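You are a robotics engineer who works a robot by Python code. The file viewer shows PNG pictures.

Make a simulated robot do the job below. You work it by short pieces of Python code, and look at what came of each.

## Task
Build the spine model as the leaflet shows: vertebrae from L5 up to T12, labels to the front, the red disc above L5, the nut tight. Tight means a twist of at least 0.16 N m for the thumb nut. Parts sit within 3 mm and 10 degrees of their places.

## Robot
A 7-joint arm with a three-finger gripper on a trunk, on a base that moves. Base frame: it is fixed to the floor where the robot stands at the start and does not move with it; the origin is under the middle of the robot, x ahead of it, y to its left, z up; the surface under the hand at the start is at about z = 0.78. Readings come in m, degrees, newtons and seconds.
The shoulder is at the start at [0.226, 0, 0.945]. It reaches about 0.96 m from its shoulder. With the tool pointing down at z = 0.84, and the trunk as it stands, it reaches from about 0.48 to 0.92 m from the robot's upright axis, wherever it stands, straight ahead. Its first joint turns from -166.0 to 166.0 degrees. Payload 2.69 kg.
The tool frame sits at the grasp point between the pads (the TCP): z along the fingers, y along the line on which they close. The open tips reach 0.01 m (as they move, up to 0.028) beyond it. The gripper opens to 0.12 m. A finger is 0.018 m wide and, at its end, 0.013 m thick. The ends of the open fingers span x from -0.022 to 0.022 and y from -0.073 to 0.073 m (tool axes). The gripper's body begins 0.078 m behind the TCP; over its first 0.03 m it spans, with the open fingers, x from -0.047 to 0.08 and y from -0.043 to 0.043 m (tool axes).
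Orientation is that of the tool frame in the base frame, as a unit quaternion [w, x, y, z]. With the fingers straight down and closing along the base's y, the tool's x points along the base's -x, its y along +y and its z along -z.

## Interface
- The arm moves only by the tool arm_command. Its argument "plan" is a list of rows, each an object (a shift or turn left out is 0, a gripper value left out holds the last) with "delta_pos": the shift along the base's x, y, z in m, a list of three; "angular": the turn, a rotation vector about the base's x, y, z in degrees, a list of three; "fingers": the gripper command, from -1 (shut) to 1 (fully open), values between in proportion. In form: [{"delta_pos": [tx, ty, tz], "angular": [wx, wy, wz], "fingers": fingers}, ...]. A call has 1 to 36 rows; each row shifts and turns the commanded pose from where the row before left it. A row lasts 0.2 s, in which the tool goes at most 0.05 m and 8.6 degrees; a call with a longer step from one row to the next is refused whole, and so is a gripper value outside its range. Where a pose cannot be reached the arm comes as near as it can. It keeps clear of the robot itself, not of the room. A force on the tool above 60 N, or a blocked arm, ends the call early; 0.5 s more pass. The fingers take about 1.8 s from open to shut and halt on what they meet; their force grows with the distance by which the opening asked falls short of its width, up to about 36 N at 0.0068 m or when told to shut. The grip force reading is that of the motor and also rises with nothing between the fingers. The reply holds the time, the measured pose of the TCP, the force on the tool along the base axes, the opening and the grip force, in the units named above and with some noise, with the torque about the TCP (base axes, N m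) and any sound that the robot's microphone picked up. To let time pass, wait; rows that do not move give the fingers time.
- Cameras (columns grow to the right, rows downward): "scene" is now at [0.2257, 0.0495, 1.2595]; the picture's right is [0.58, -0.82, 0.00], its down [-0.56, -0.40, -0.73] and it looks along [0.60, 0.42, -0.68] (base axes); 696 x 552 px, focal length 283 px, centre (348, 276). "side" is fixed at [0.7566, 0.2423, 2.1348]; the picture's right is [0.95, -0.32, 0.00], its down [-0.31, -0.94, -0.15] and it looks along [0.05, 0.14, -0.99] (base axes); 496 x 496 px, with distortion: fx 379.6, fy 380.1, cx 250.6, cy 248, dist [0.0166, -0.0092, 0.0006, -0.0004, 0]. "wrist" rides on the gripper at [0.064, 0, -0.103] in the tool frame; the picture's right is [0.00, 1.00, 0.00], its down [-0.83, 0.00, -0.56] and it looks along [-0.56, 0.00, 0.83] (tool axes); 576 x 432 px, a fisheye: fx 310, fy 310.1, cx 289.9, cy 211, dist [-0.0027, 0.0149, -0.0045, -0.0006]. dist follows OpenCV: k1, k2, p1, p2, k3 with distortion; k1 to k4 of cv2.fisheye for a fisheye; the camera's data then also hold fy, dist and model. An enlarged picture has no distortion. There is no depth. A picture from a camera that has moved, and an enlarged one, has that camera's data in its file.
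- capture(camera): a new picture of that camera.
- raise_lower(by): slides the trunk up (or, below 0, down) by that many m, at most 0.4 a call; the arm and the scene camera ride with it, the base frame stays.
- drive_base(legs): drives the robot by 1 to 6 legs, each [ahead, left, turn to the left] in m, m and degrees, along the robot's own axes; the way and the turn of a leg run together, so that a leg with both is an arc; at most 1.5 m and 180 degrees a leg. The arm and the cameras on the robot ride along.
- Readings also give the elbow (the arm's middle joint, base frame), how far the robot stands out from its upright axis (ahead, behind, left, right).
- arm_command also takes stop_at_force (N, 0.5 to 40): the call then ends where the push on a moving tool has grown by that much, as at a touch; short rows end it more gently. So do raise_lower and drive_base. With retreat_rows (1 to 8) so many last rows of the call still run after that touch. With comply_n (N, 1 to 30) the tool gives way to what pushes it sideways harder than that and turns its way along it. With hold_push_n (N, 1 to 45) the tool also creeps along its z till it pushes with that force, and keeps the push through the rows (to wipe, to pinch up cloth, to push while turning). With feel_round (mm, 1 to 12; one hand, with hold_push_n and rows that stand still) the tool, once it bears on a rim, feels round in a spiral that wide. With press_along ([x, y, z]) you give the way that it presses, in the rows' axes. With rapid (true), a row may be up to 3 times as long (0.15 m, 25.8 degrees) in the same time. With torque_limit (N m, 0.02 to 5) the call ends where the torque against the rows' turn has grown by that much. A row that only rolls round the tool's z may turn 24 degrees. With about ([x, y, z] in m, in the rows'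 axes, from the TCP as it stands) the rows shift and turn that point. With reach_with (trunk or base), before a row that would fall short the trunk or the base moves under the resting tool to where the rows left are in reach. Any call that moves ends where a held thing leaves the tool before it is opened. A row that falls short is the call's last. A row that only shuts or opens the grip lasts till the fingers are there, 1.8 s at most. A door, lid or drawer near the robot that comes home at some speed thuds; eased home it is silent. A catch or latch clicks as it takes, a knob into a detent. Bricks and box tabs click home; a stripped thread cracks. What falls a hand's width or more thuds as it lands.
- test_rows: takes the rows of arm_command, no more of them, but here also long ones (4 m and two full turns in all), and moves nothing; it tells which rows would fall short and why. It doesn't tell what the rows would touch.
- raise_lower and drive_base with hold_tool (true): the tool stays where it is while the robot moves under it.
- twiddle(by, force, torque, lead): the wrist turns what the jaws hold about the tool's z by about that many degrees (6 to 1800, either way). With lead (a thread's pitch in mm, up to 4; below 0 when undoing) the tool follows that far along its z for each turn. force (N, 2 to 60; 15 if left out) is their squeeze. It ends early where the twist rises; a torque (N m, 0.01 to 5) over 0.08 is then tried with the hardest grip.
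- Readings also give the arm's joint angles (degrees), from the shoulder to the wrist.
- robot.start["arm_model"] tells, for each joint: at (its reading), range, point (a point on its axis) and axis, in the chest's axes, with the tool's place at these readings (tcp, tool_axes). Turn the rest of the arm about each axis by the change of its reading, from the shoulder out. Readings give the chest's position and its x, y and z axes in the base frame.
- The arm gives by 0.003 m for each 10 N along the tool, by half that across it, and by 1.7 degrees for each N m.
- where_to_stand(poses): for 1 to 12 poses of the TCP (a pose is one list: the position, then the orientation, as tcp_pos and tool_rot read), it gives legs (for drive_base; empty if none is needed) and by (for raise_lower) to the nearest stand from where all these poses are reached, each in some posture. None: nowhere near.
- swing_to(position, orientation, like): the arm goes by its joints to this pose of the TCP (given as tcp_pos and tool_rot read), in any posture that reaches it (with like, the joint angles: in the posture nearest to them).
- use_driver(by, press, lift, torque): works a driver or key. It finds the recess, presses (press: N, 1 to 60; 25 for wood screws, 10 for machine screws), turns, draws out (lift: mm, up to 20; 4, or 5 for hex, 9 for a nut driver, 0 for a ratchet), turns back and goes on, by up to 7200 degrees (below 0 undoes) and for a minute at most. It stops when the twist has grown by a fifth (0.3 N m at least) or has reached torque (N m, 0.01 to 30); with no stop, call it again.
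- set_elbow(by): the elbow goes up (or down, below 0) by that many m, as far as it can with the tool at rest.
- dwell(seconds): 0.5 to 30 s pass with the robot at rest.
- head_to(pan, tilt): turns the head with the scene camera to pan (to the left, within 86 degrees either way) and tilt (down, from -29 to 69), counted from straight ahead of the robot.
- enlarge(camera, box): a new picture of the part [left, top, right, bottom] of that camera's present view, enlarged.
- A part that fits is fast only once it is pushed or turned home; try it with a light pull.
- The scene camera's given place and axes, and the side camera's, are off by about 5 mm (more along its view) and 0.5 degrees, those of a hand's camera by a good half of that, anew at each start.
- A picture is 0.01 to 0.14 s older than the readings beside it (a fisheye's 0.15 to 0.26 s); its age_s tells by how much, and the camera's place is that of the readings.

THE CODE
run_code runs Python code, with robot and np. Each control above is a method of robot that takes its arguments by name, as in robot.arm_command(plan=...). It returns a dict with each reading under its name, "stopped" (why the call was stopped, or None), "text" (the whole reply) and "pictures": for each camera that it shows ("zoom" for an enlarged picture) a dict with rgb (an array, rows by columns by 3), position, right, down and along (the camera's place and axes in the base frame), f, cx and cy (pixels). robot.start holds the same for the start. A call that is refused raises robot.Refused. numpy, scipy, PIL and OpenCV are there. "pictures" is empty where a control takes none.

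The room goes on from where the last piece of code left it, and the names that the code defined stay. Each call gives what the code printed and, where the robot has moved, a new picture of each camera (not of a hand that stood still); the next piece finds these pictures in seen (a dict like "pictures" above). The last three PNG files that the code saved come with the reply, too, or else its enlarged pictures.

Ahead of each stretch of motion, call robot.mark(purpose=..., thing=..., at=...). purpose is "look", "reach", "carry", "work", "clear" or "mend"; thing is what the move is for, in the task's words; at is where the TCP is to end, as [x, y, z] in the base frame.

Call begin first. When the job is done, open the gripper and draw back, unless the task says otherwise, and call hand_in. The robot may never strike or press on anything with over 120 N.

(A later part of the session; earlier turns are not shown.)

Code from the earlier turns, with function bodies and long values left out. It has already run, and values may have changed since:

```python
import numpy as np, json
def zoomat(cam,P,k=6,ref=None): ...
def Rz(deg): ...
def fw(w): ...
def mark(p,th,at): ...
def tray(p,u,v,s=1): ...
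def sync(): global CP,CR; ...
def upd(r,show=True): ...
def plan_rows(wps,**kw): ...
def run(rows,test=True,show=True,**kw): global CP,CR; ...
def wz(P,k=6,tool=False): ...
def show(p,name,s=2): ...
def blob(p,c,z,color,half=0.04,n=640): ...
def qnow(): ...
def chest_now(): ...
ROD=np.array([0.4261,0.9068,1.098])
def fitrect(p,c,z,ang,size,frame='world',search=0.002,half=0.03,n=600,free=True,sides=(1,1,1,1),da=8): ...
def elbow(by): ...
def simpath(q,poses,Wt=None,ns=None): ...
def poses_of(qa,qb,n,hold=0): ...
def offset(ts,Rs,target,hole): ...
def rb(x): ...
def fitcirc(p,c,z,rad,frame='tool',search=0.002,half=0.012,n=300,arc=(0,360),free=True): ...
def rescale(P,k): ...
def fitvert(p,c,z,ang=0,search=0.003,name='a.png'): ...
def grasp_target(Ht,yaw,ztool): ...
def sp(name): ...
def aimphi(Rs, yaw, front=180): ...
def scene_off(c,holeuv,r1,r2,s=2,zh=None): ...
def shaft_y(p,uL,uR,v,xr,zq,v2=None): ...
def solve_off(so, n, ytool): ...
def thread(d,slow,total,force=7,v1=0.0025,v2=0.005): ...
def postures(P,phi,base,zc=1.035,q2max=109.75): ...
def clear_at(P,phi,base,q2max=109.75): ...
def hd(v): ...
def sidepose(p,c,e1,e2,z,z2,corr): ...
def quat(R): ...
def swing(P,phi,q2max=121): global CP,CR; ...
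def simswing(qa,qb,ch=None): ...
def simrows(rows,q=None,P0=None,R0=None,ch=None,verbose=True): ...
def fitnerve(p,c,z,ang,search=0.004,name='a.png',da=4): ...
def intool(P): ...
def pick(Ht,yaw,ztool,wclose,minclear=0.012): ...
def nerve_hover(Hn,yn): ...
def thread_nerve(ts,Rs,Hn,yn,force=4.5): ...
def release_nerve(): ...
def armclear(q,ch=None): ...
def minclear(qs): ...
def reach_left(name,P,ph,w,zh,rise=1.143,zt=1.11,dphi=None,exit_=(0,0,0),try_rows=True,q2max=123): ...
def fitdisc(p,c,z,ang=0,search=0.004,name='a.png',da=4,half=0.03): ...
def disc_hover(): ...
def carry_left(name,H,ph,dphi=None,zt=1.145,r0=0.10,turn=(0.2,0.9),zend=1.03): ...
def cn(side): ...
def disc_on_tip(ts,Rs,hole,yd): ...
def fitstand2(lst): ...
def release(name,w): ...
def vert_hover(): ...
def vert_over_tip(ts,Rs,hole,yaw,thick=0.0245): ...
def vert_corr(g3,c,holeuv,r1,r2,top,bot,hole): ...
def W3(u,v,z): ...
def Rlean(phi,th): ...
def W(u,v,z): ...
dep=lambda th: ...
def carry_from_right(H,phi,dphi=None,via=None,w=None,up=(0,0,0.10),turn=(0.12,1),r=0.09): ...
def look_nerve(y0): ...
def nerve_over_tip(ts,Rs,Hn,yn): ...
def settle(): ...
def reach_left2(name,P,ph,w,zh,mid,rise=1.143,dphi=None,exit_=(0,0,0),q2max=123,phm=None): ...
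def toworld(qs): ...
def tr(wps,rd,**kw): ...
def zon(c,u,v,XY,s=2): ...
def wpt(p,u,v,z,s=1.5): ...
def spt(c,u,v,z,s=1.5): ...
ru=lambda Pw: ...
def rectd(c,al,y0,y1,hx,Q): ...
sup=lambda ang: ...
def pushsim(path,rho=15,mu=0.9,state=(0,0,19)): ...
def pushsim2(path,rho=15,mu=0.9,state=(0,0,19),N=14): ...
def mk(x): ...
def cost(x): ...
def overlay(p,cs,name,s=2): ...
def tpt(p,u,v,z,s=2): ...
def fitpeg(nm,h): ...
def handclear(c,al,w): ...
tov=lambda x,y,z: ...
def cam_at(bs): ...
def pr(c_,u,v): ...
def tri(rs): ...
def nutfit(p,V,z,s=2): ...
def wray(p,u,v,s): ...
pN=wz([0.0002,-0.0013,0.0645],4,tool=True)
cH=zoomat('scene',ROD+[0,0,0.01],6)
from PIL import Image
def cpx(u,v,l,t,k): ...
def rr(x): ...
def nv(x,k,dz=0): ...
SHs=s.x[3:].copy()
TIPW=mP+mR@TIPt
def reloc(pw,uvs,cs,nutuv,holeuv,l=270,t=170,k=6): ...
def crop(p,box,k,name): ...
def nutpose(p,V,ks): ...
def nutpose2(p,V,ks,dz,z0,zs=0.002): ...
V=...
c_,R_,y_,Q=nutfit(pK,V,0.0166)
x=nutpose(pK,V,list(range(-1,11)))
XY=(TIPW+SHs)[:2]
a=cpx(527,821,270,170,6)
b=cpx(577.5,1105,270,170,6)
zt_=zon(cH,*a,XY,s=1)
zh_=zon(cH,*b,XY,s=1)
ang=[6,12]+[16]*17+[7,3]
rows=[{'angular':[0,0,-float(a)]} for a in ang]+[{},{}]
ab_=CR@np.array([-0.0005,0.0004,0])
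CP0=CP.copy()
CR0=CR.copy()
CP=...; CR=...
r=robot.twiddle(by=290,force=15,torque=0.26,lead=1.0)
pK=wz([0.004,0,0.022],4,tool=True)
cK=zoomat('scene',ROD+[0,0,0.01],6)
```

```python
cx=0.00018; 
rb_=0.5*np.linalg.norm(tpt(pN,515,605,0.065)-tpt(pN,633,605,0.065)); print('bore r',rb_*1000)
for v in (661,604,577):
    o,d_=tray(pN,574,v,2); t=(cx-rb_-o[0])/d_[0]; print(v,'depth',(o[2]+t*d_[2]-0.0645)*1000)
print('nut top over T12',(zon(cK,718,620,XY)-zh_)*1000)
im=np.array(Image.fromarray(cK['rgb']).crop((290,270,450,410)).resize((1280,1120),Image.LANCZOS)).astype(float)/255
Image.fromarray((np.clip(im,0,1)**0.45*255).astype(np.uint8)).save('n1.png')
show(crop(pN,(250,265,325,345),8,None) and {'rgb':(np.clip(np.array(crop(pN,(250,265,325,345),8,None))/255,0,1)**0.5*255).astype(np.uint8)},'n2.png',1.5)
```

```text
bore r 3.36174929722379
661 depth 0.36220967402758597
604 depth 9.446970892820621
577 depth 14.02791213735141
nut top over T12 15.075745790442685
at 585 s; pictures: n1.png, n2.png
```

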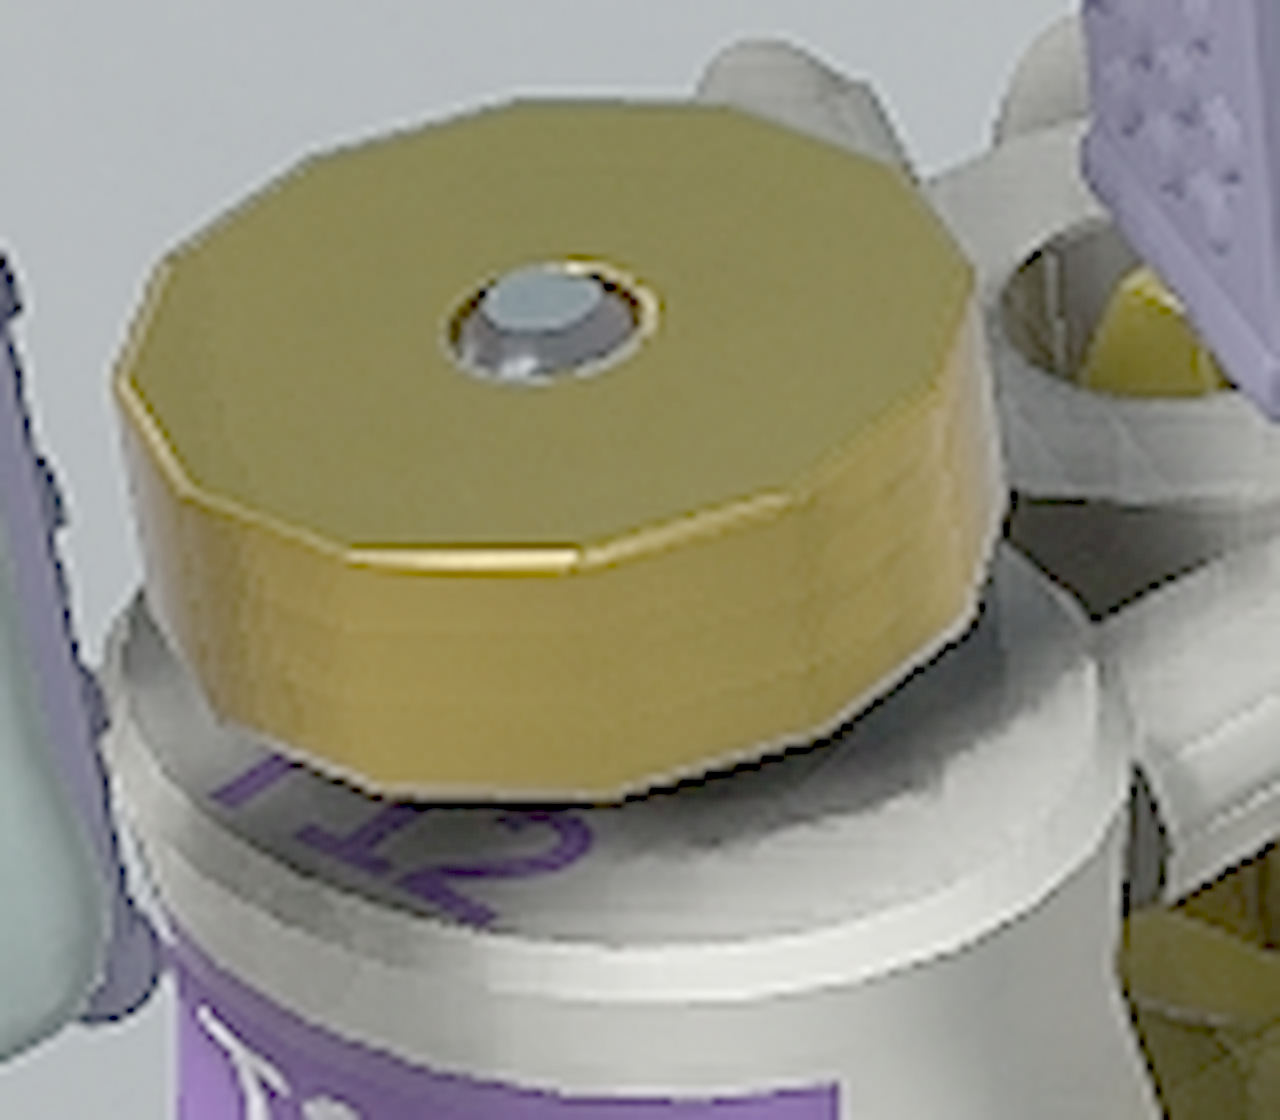

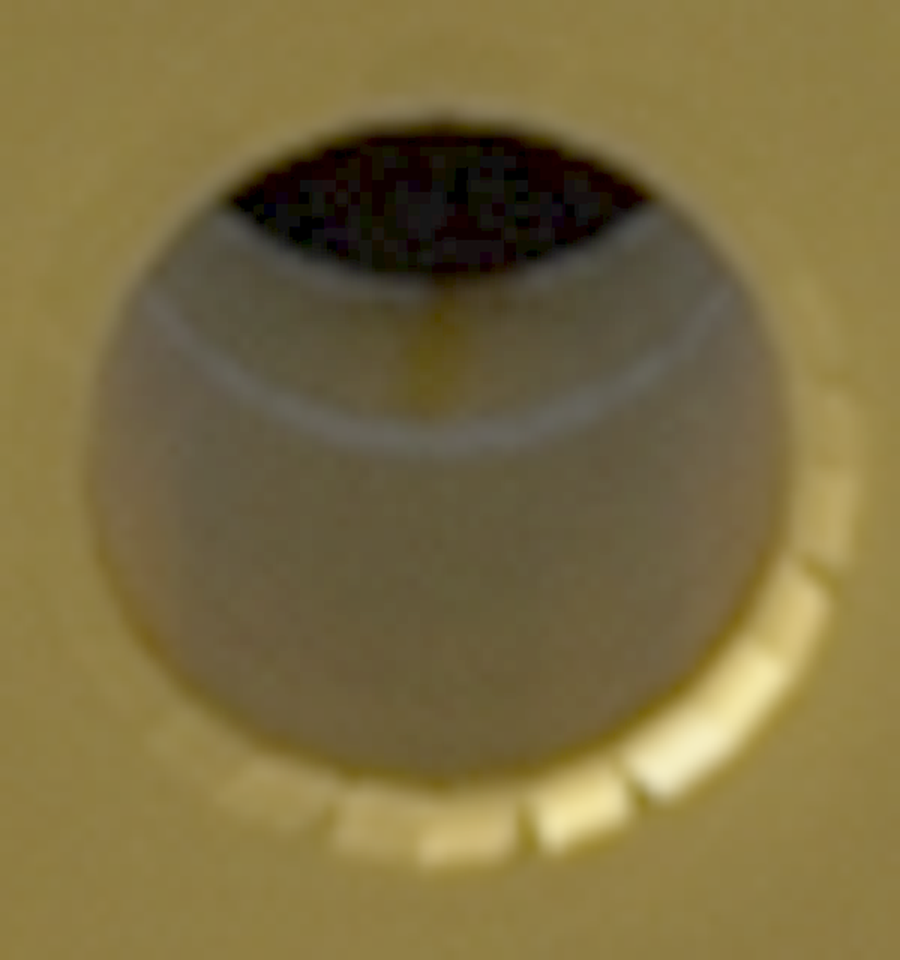

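```python
END=np.array([0.56,0.83,1.175])
mark('clear','thumb nut',END)
rows=plan_rows([[CP[0],CP[1],1.168],END],dphi=-40,vmax=0.03,turn=(0.3,1.0),w=0.12,wwin=(0.25,1),round_=0.02)+[{},{}]
qs=simrows(rows); P=toworld(qs); print(P[:14].round(3)); assert minclear(qs)>0.01
r=run(rows)
c1=zoomat('scene',[ROD[0]+0.01,ROD[1],0.96],3.2); show(c1,'n1.png',2)
c2=zoomat('scene',[ROD[0]+0.01,ROD[1],1.035],6); show(c2,'n2.png',2)
c3=zoomat('scene',[ROD[0]+0.01,ROD[1],0.90],6); show(c3,'n3.png',2)
```

```text
sim n=11 leaf {'up': 0.066, 'el': 0.079, 'fo': 0.132, 'hand': 0.141, 'cam': 0.182, 'fin': 0.071} rods {'el': 0.258, 'fo': 0.197, 'cam': 0.137} q [  28.  122.  -63.   87.  -56.  114. -123.] miss 0.0000
[[0.425 0.905 1.125]
 [0.425 0.905 1.129]
 [0.425 0.905 1.139]
 [0.425 0.905 1.149]
 [0.432 0.901 1.159]
 [0.438 0.897 1.169]
 [0.45  0.891 1.17 ]
 [0.462 0.884 1.171]
 [0.474 0.878 1.171]
 [0.486 0.871 1.172]
 [0.498 0.865 1.172]
 [0.51  0.858 1.173]
 [0.522 0.852 1.174]
 [0.534 0.845 1.174]]
t 587.9 tcp [0.5587, 0.8333, 1.1744] cmd [0.56  0.83  1.175] phi -134.20/-134.13 tilt [0.17 0.19] F [-0.1, 0.1, 0.4] M [0.01, -0.01, 0.0] w 0.12 gf 0.1
   q [27.3, 121.8, -62.9, 86.8, -56.6, 114.4, -122.5] elbow [0.606, 0.5132, 1.2431] base [0.1098, 0.3704, 28.3] trunk -0.002
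    {'mean force': [-0.09, 0.01, -0.07]}
at 588 s; pictures: scene, wrist, side, n1.png, n2.png, n3.png
```

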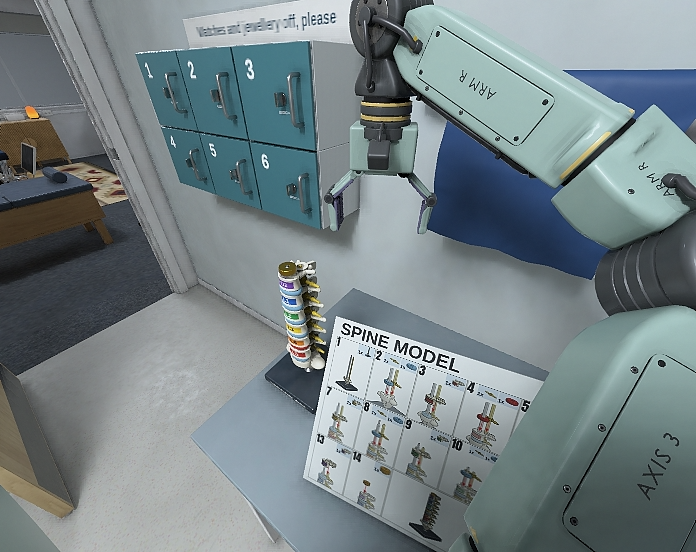

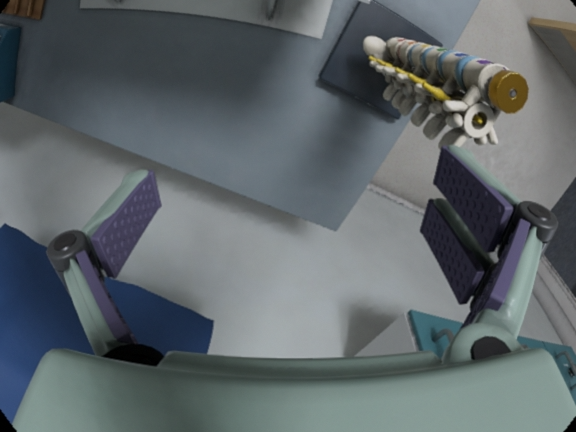

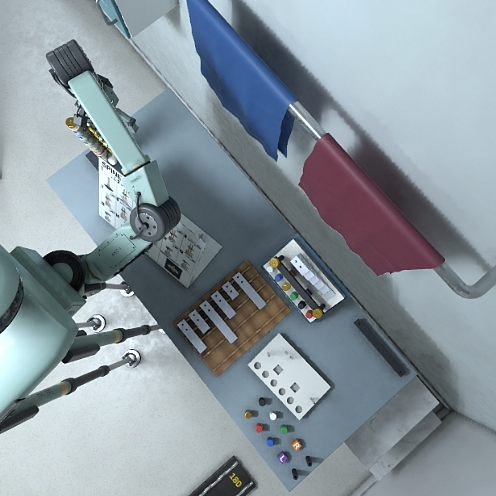

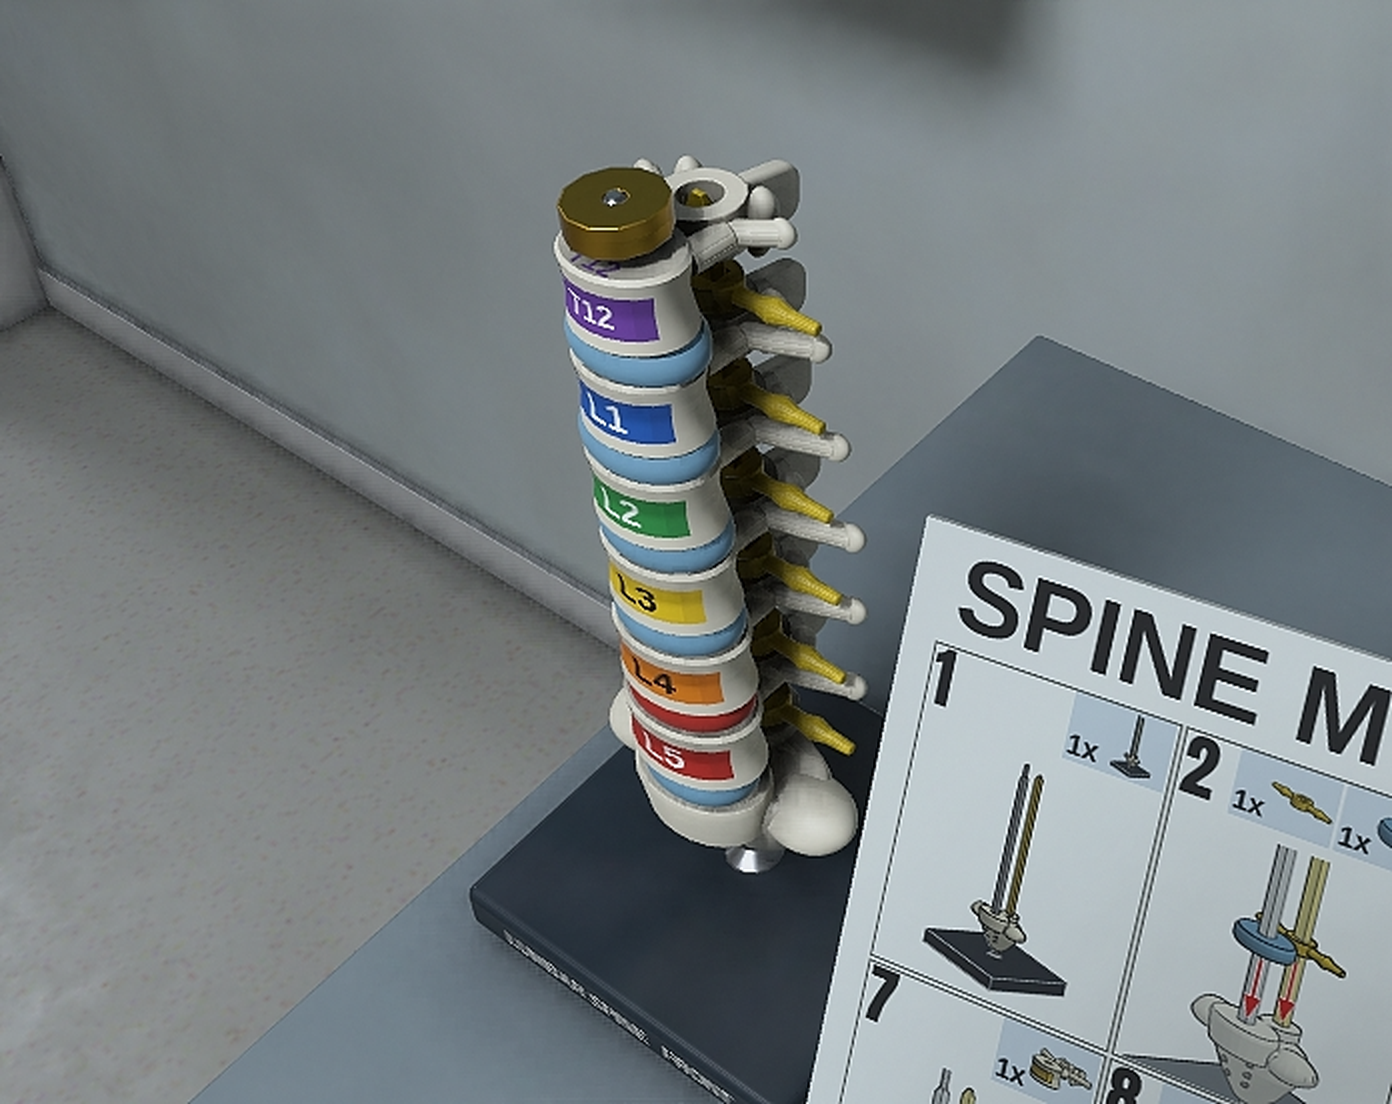

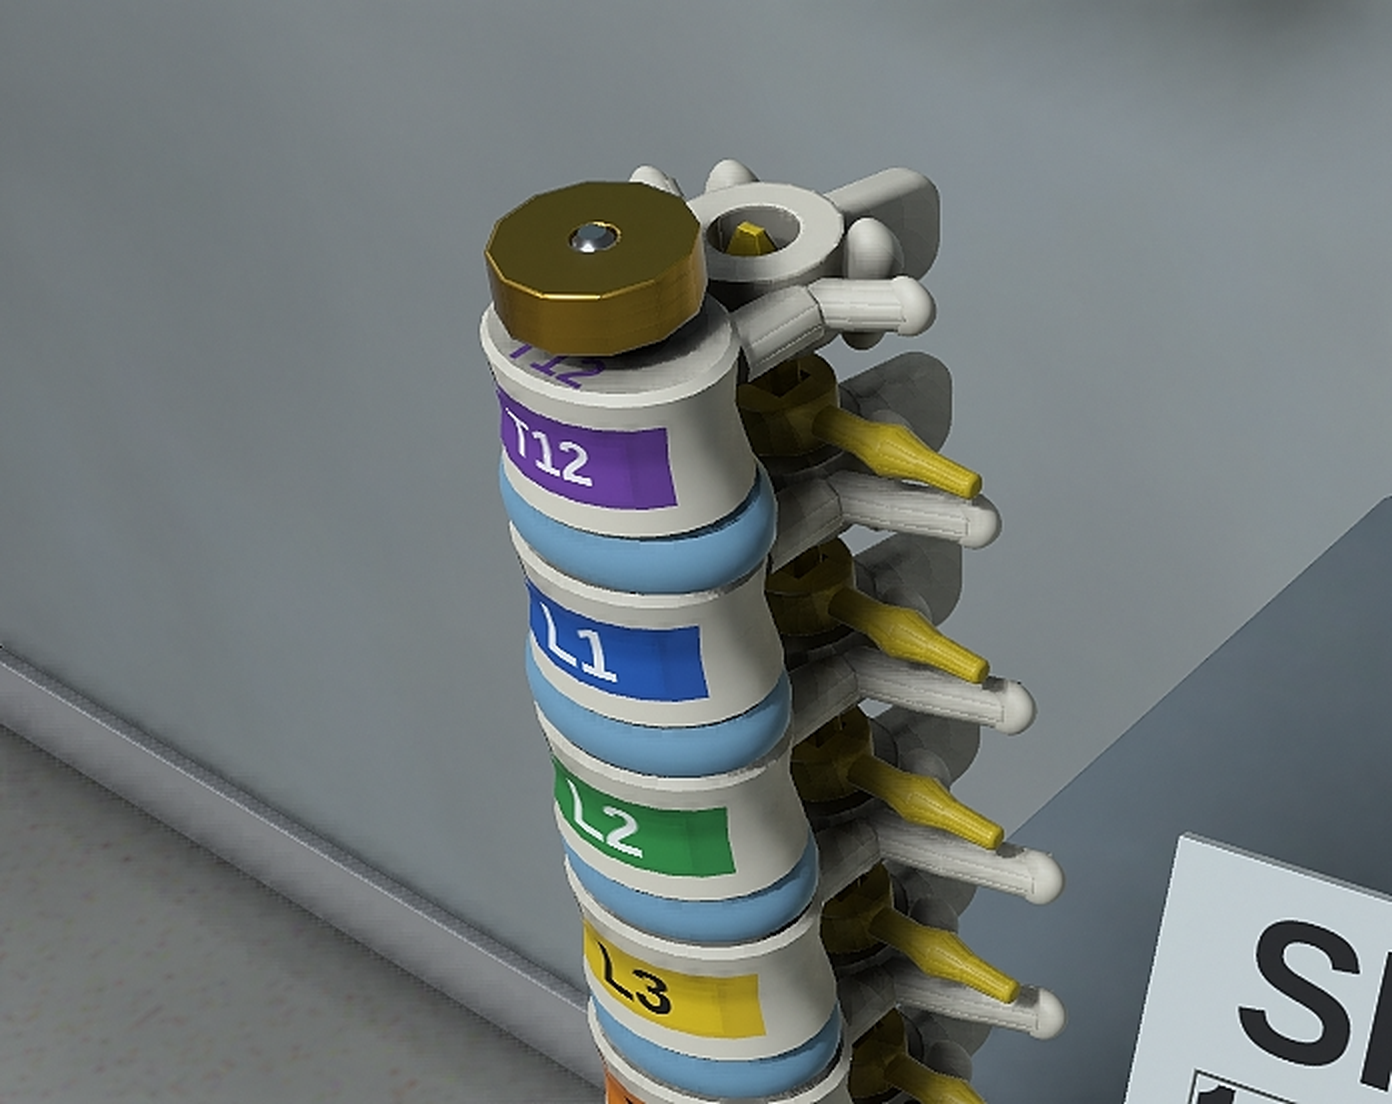

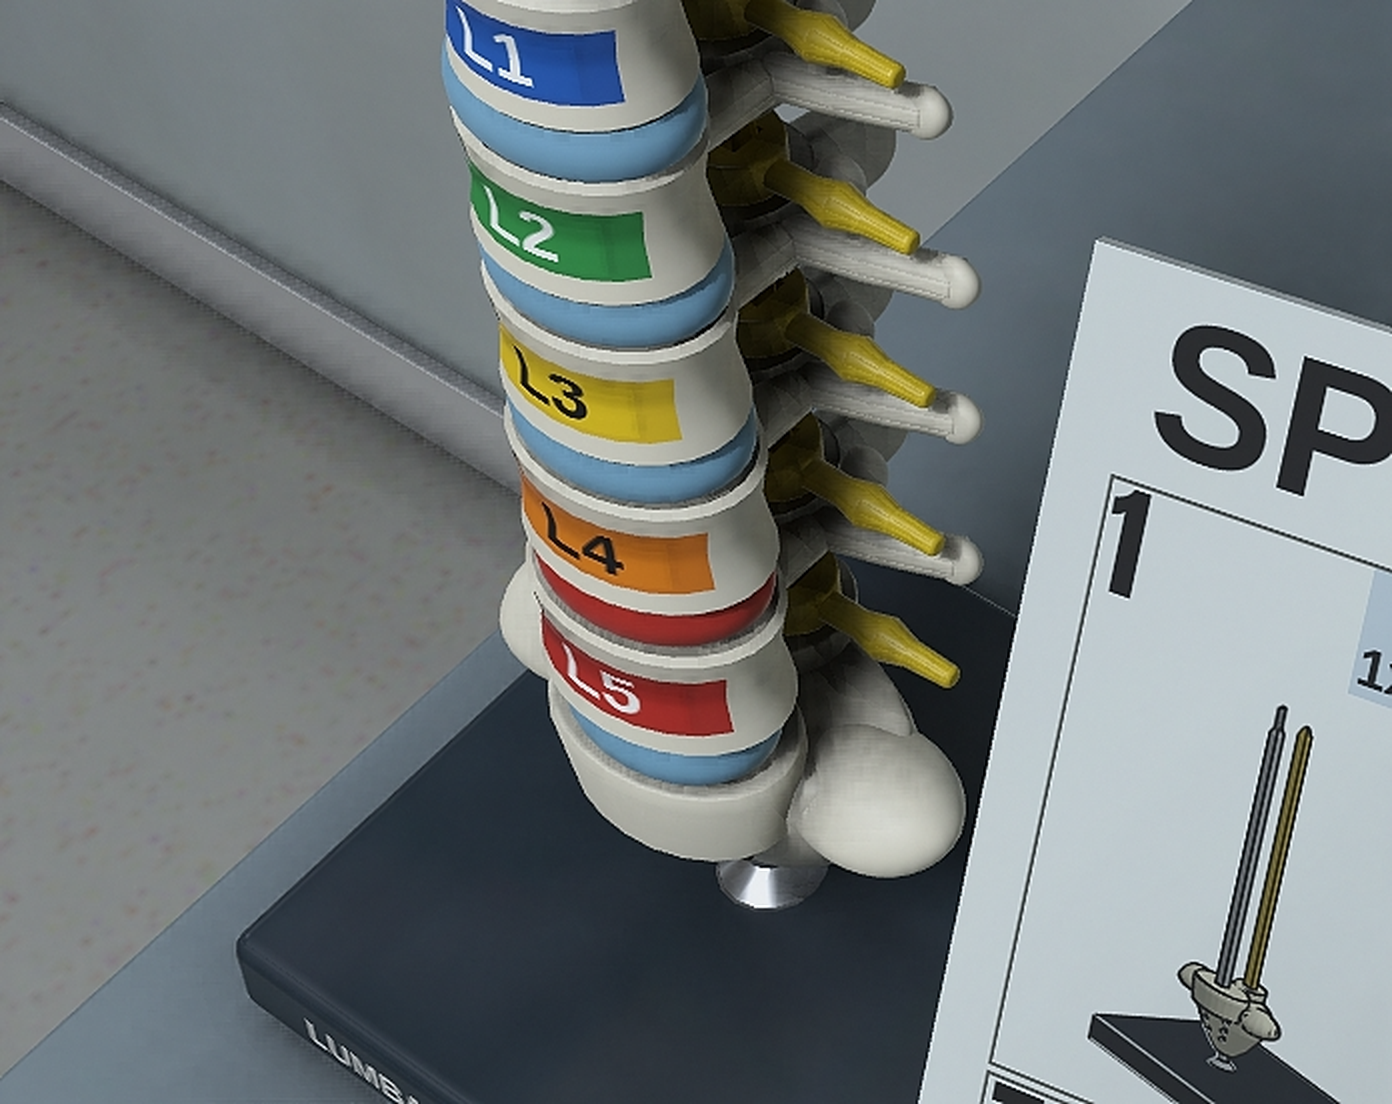

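```python
a=robot.start['pictures']['side']['rgb']; b=robot.capture(camera='side')['pictures']['side']['rgb']
im=Image.new('RGB',(992,496)); im.paste(Image.fromarray(a),(0,0)); im.paste(Image.fromarray(b),(496,0)); im.resize((1884,942),Image.LANCZOS).save('n1.png')
z=robot.enlarge(camera='scene',box=[300,425,460,552])['pictures']['zoom']; show(z,'n2.png',2)
z=robot.enlarge(camera='wrist',box=[360,0,540,180])['pictures']['zoom']; show(z,'n3.png',2)
```

```text
at 588 s; pictures: n1.png, n2.png, n3.png
```

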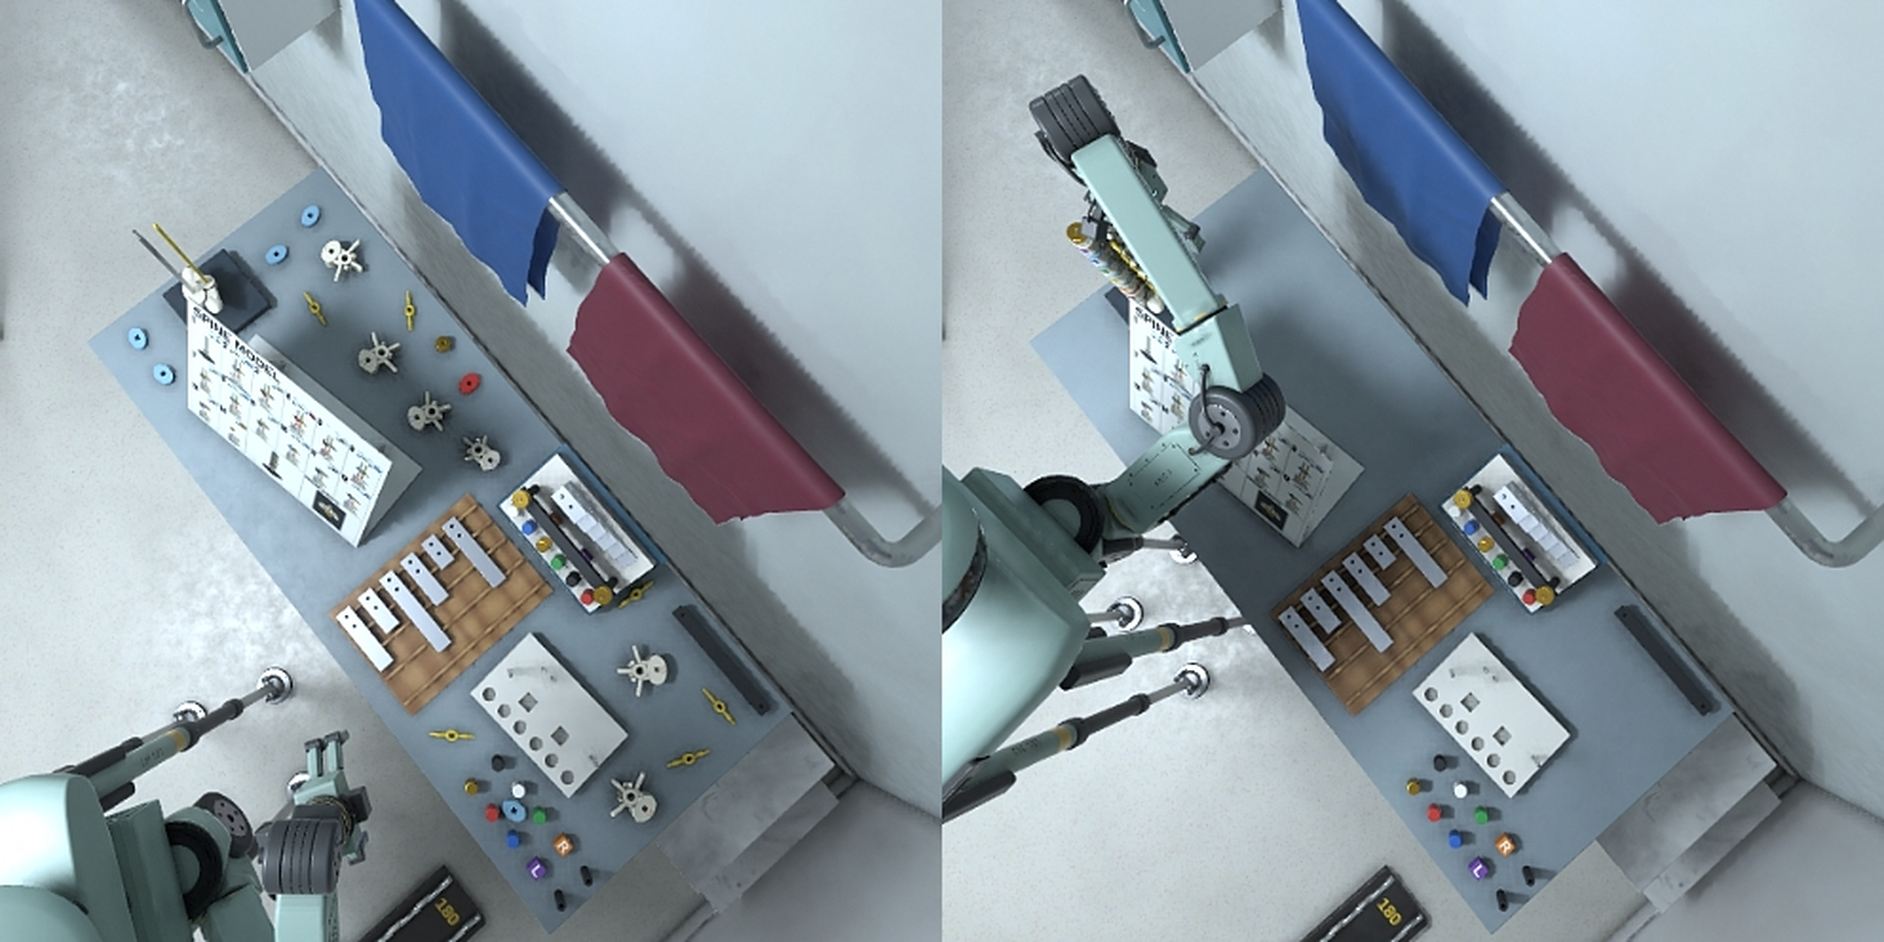

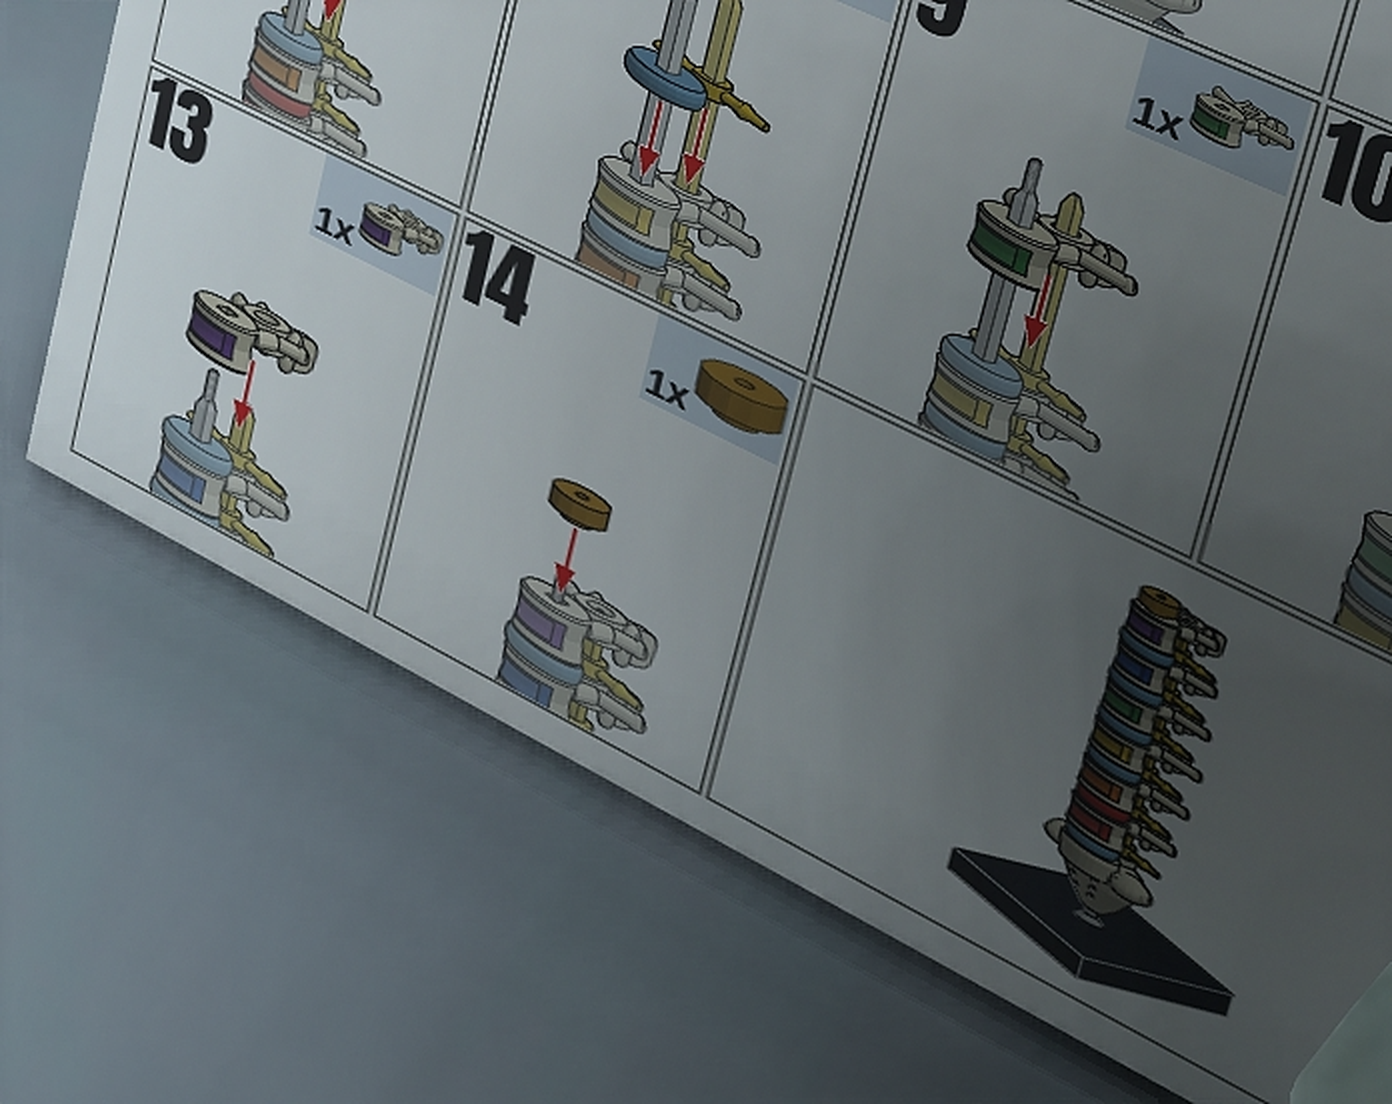

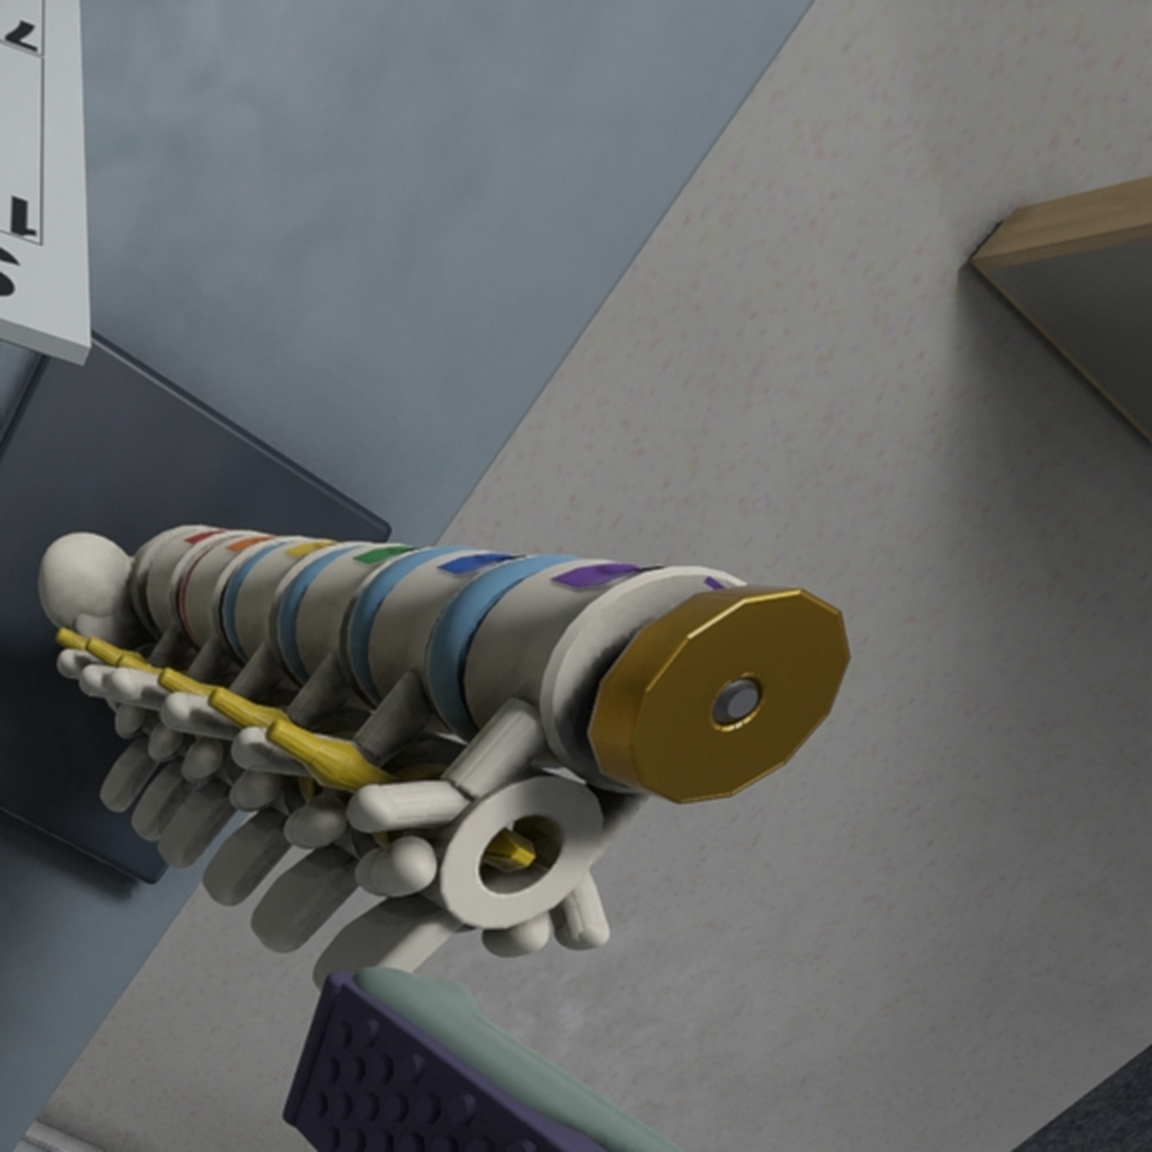

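Request:
hand_in()

```text
Handed in.
```

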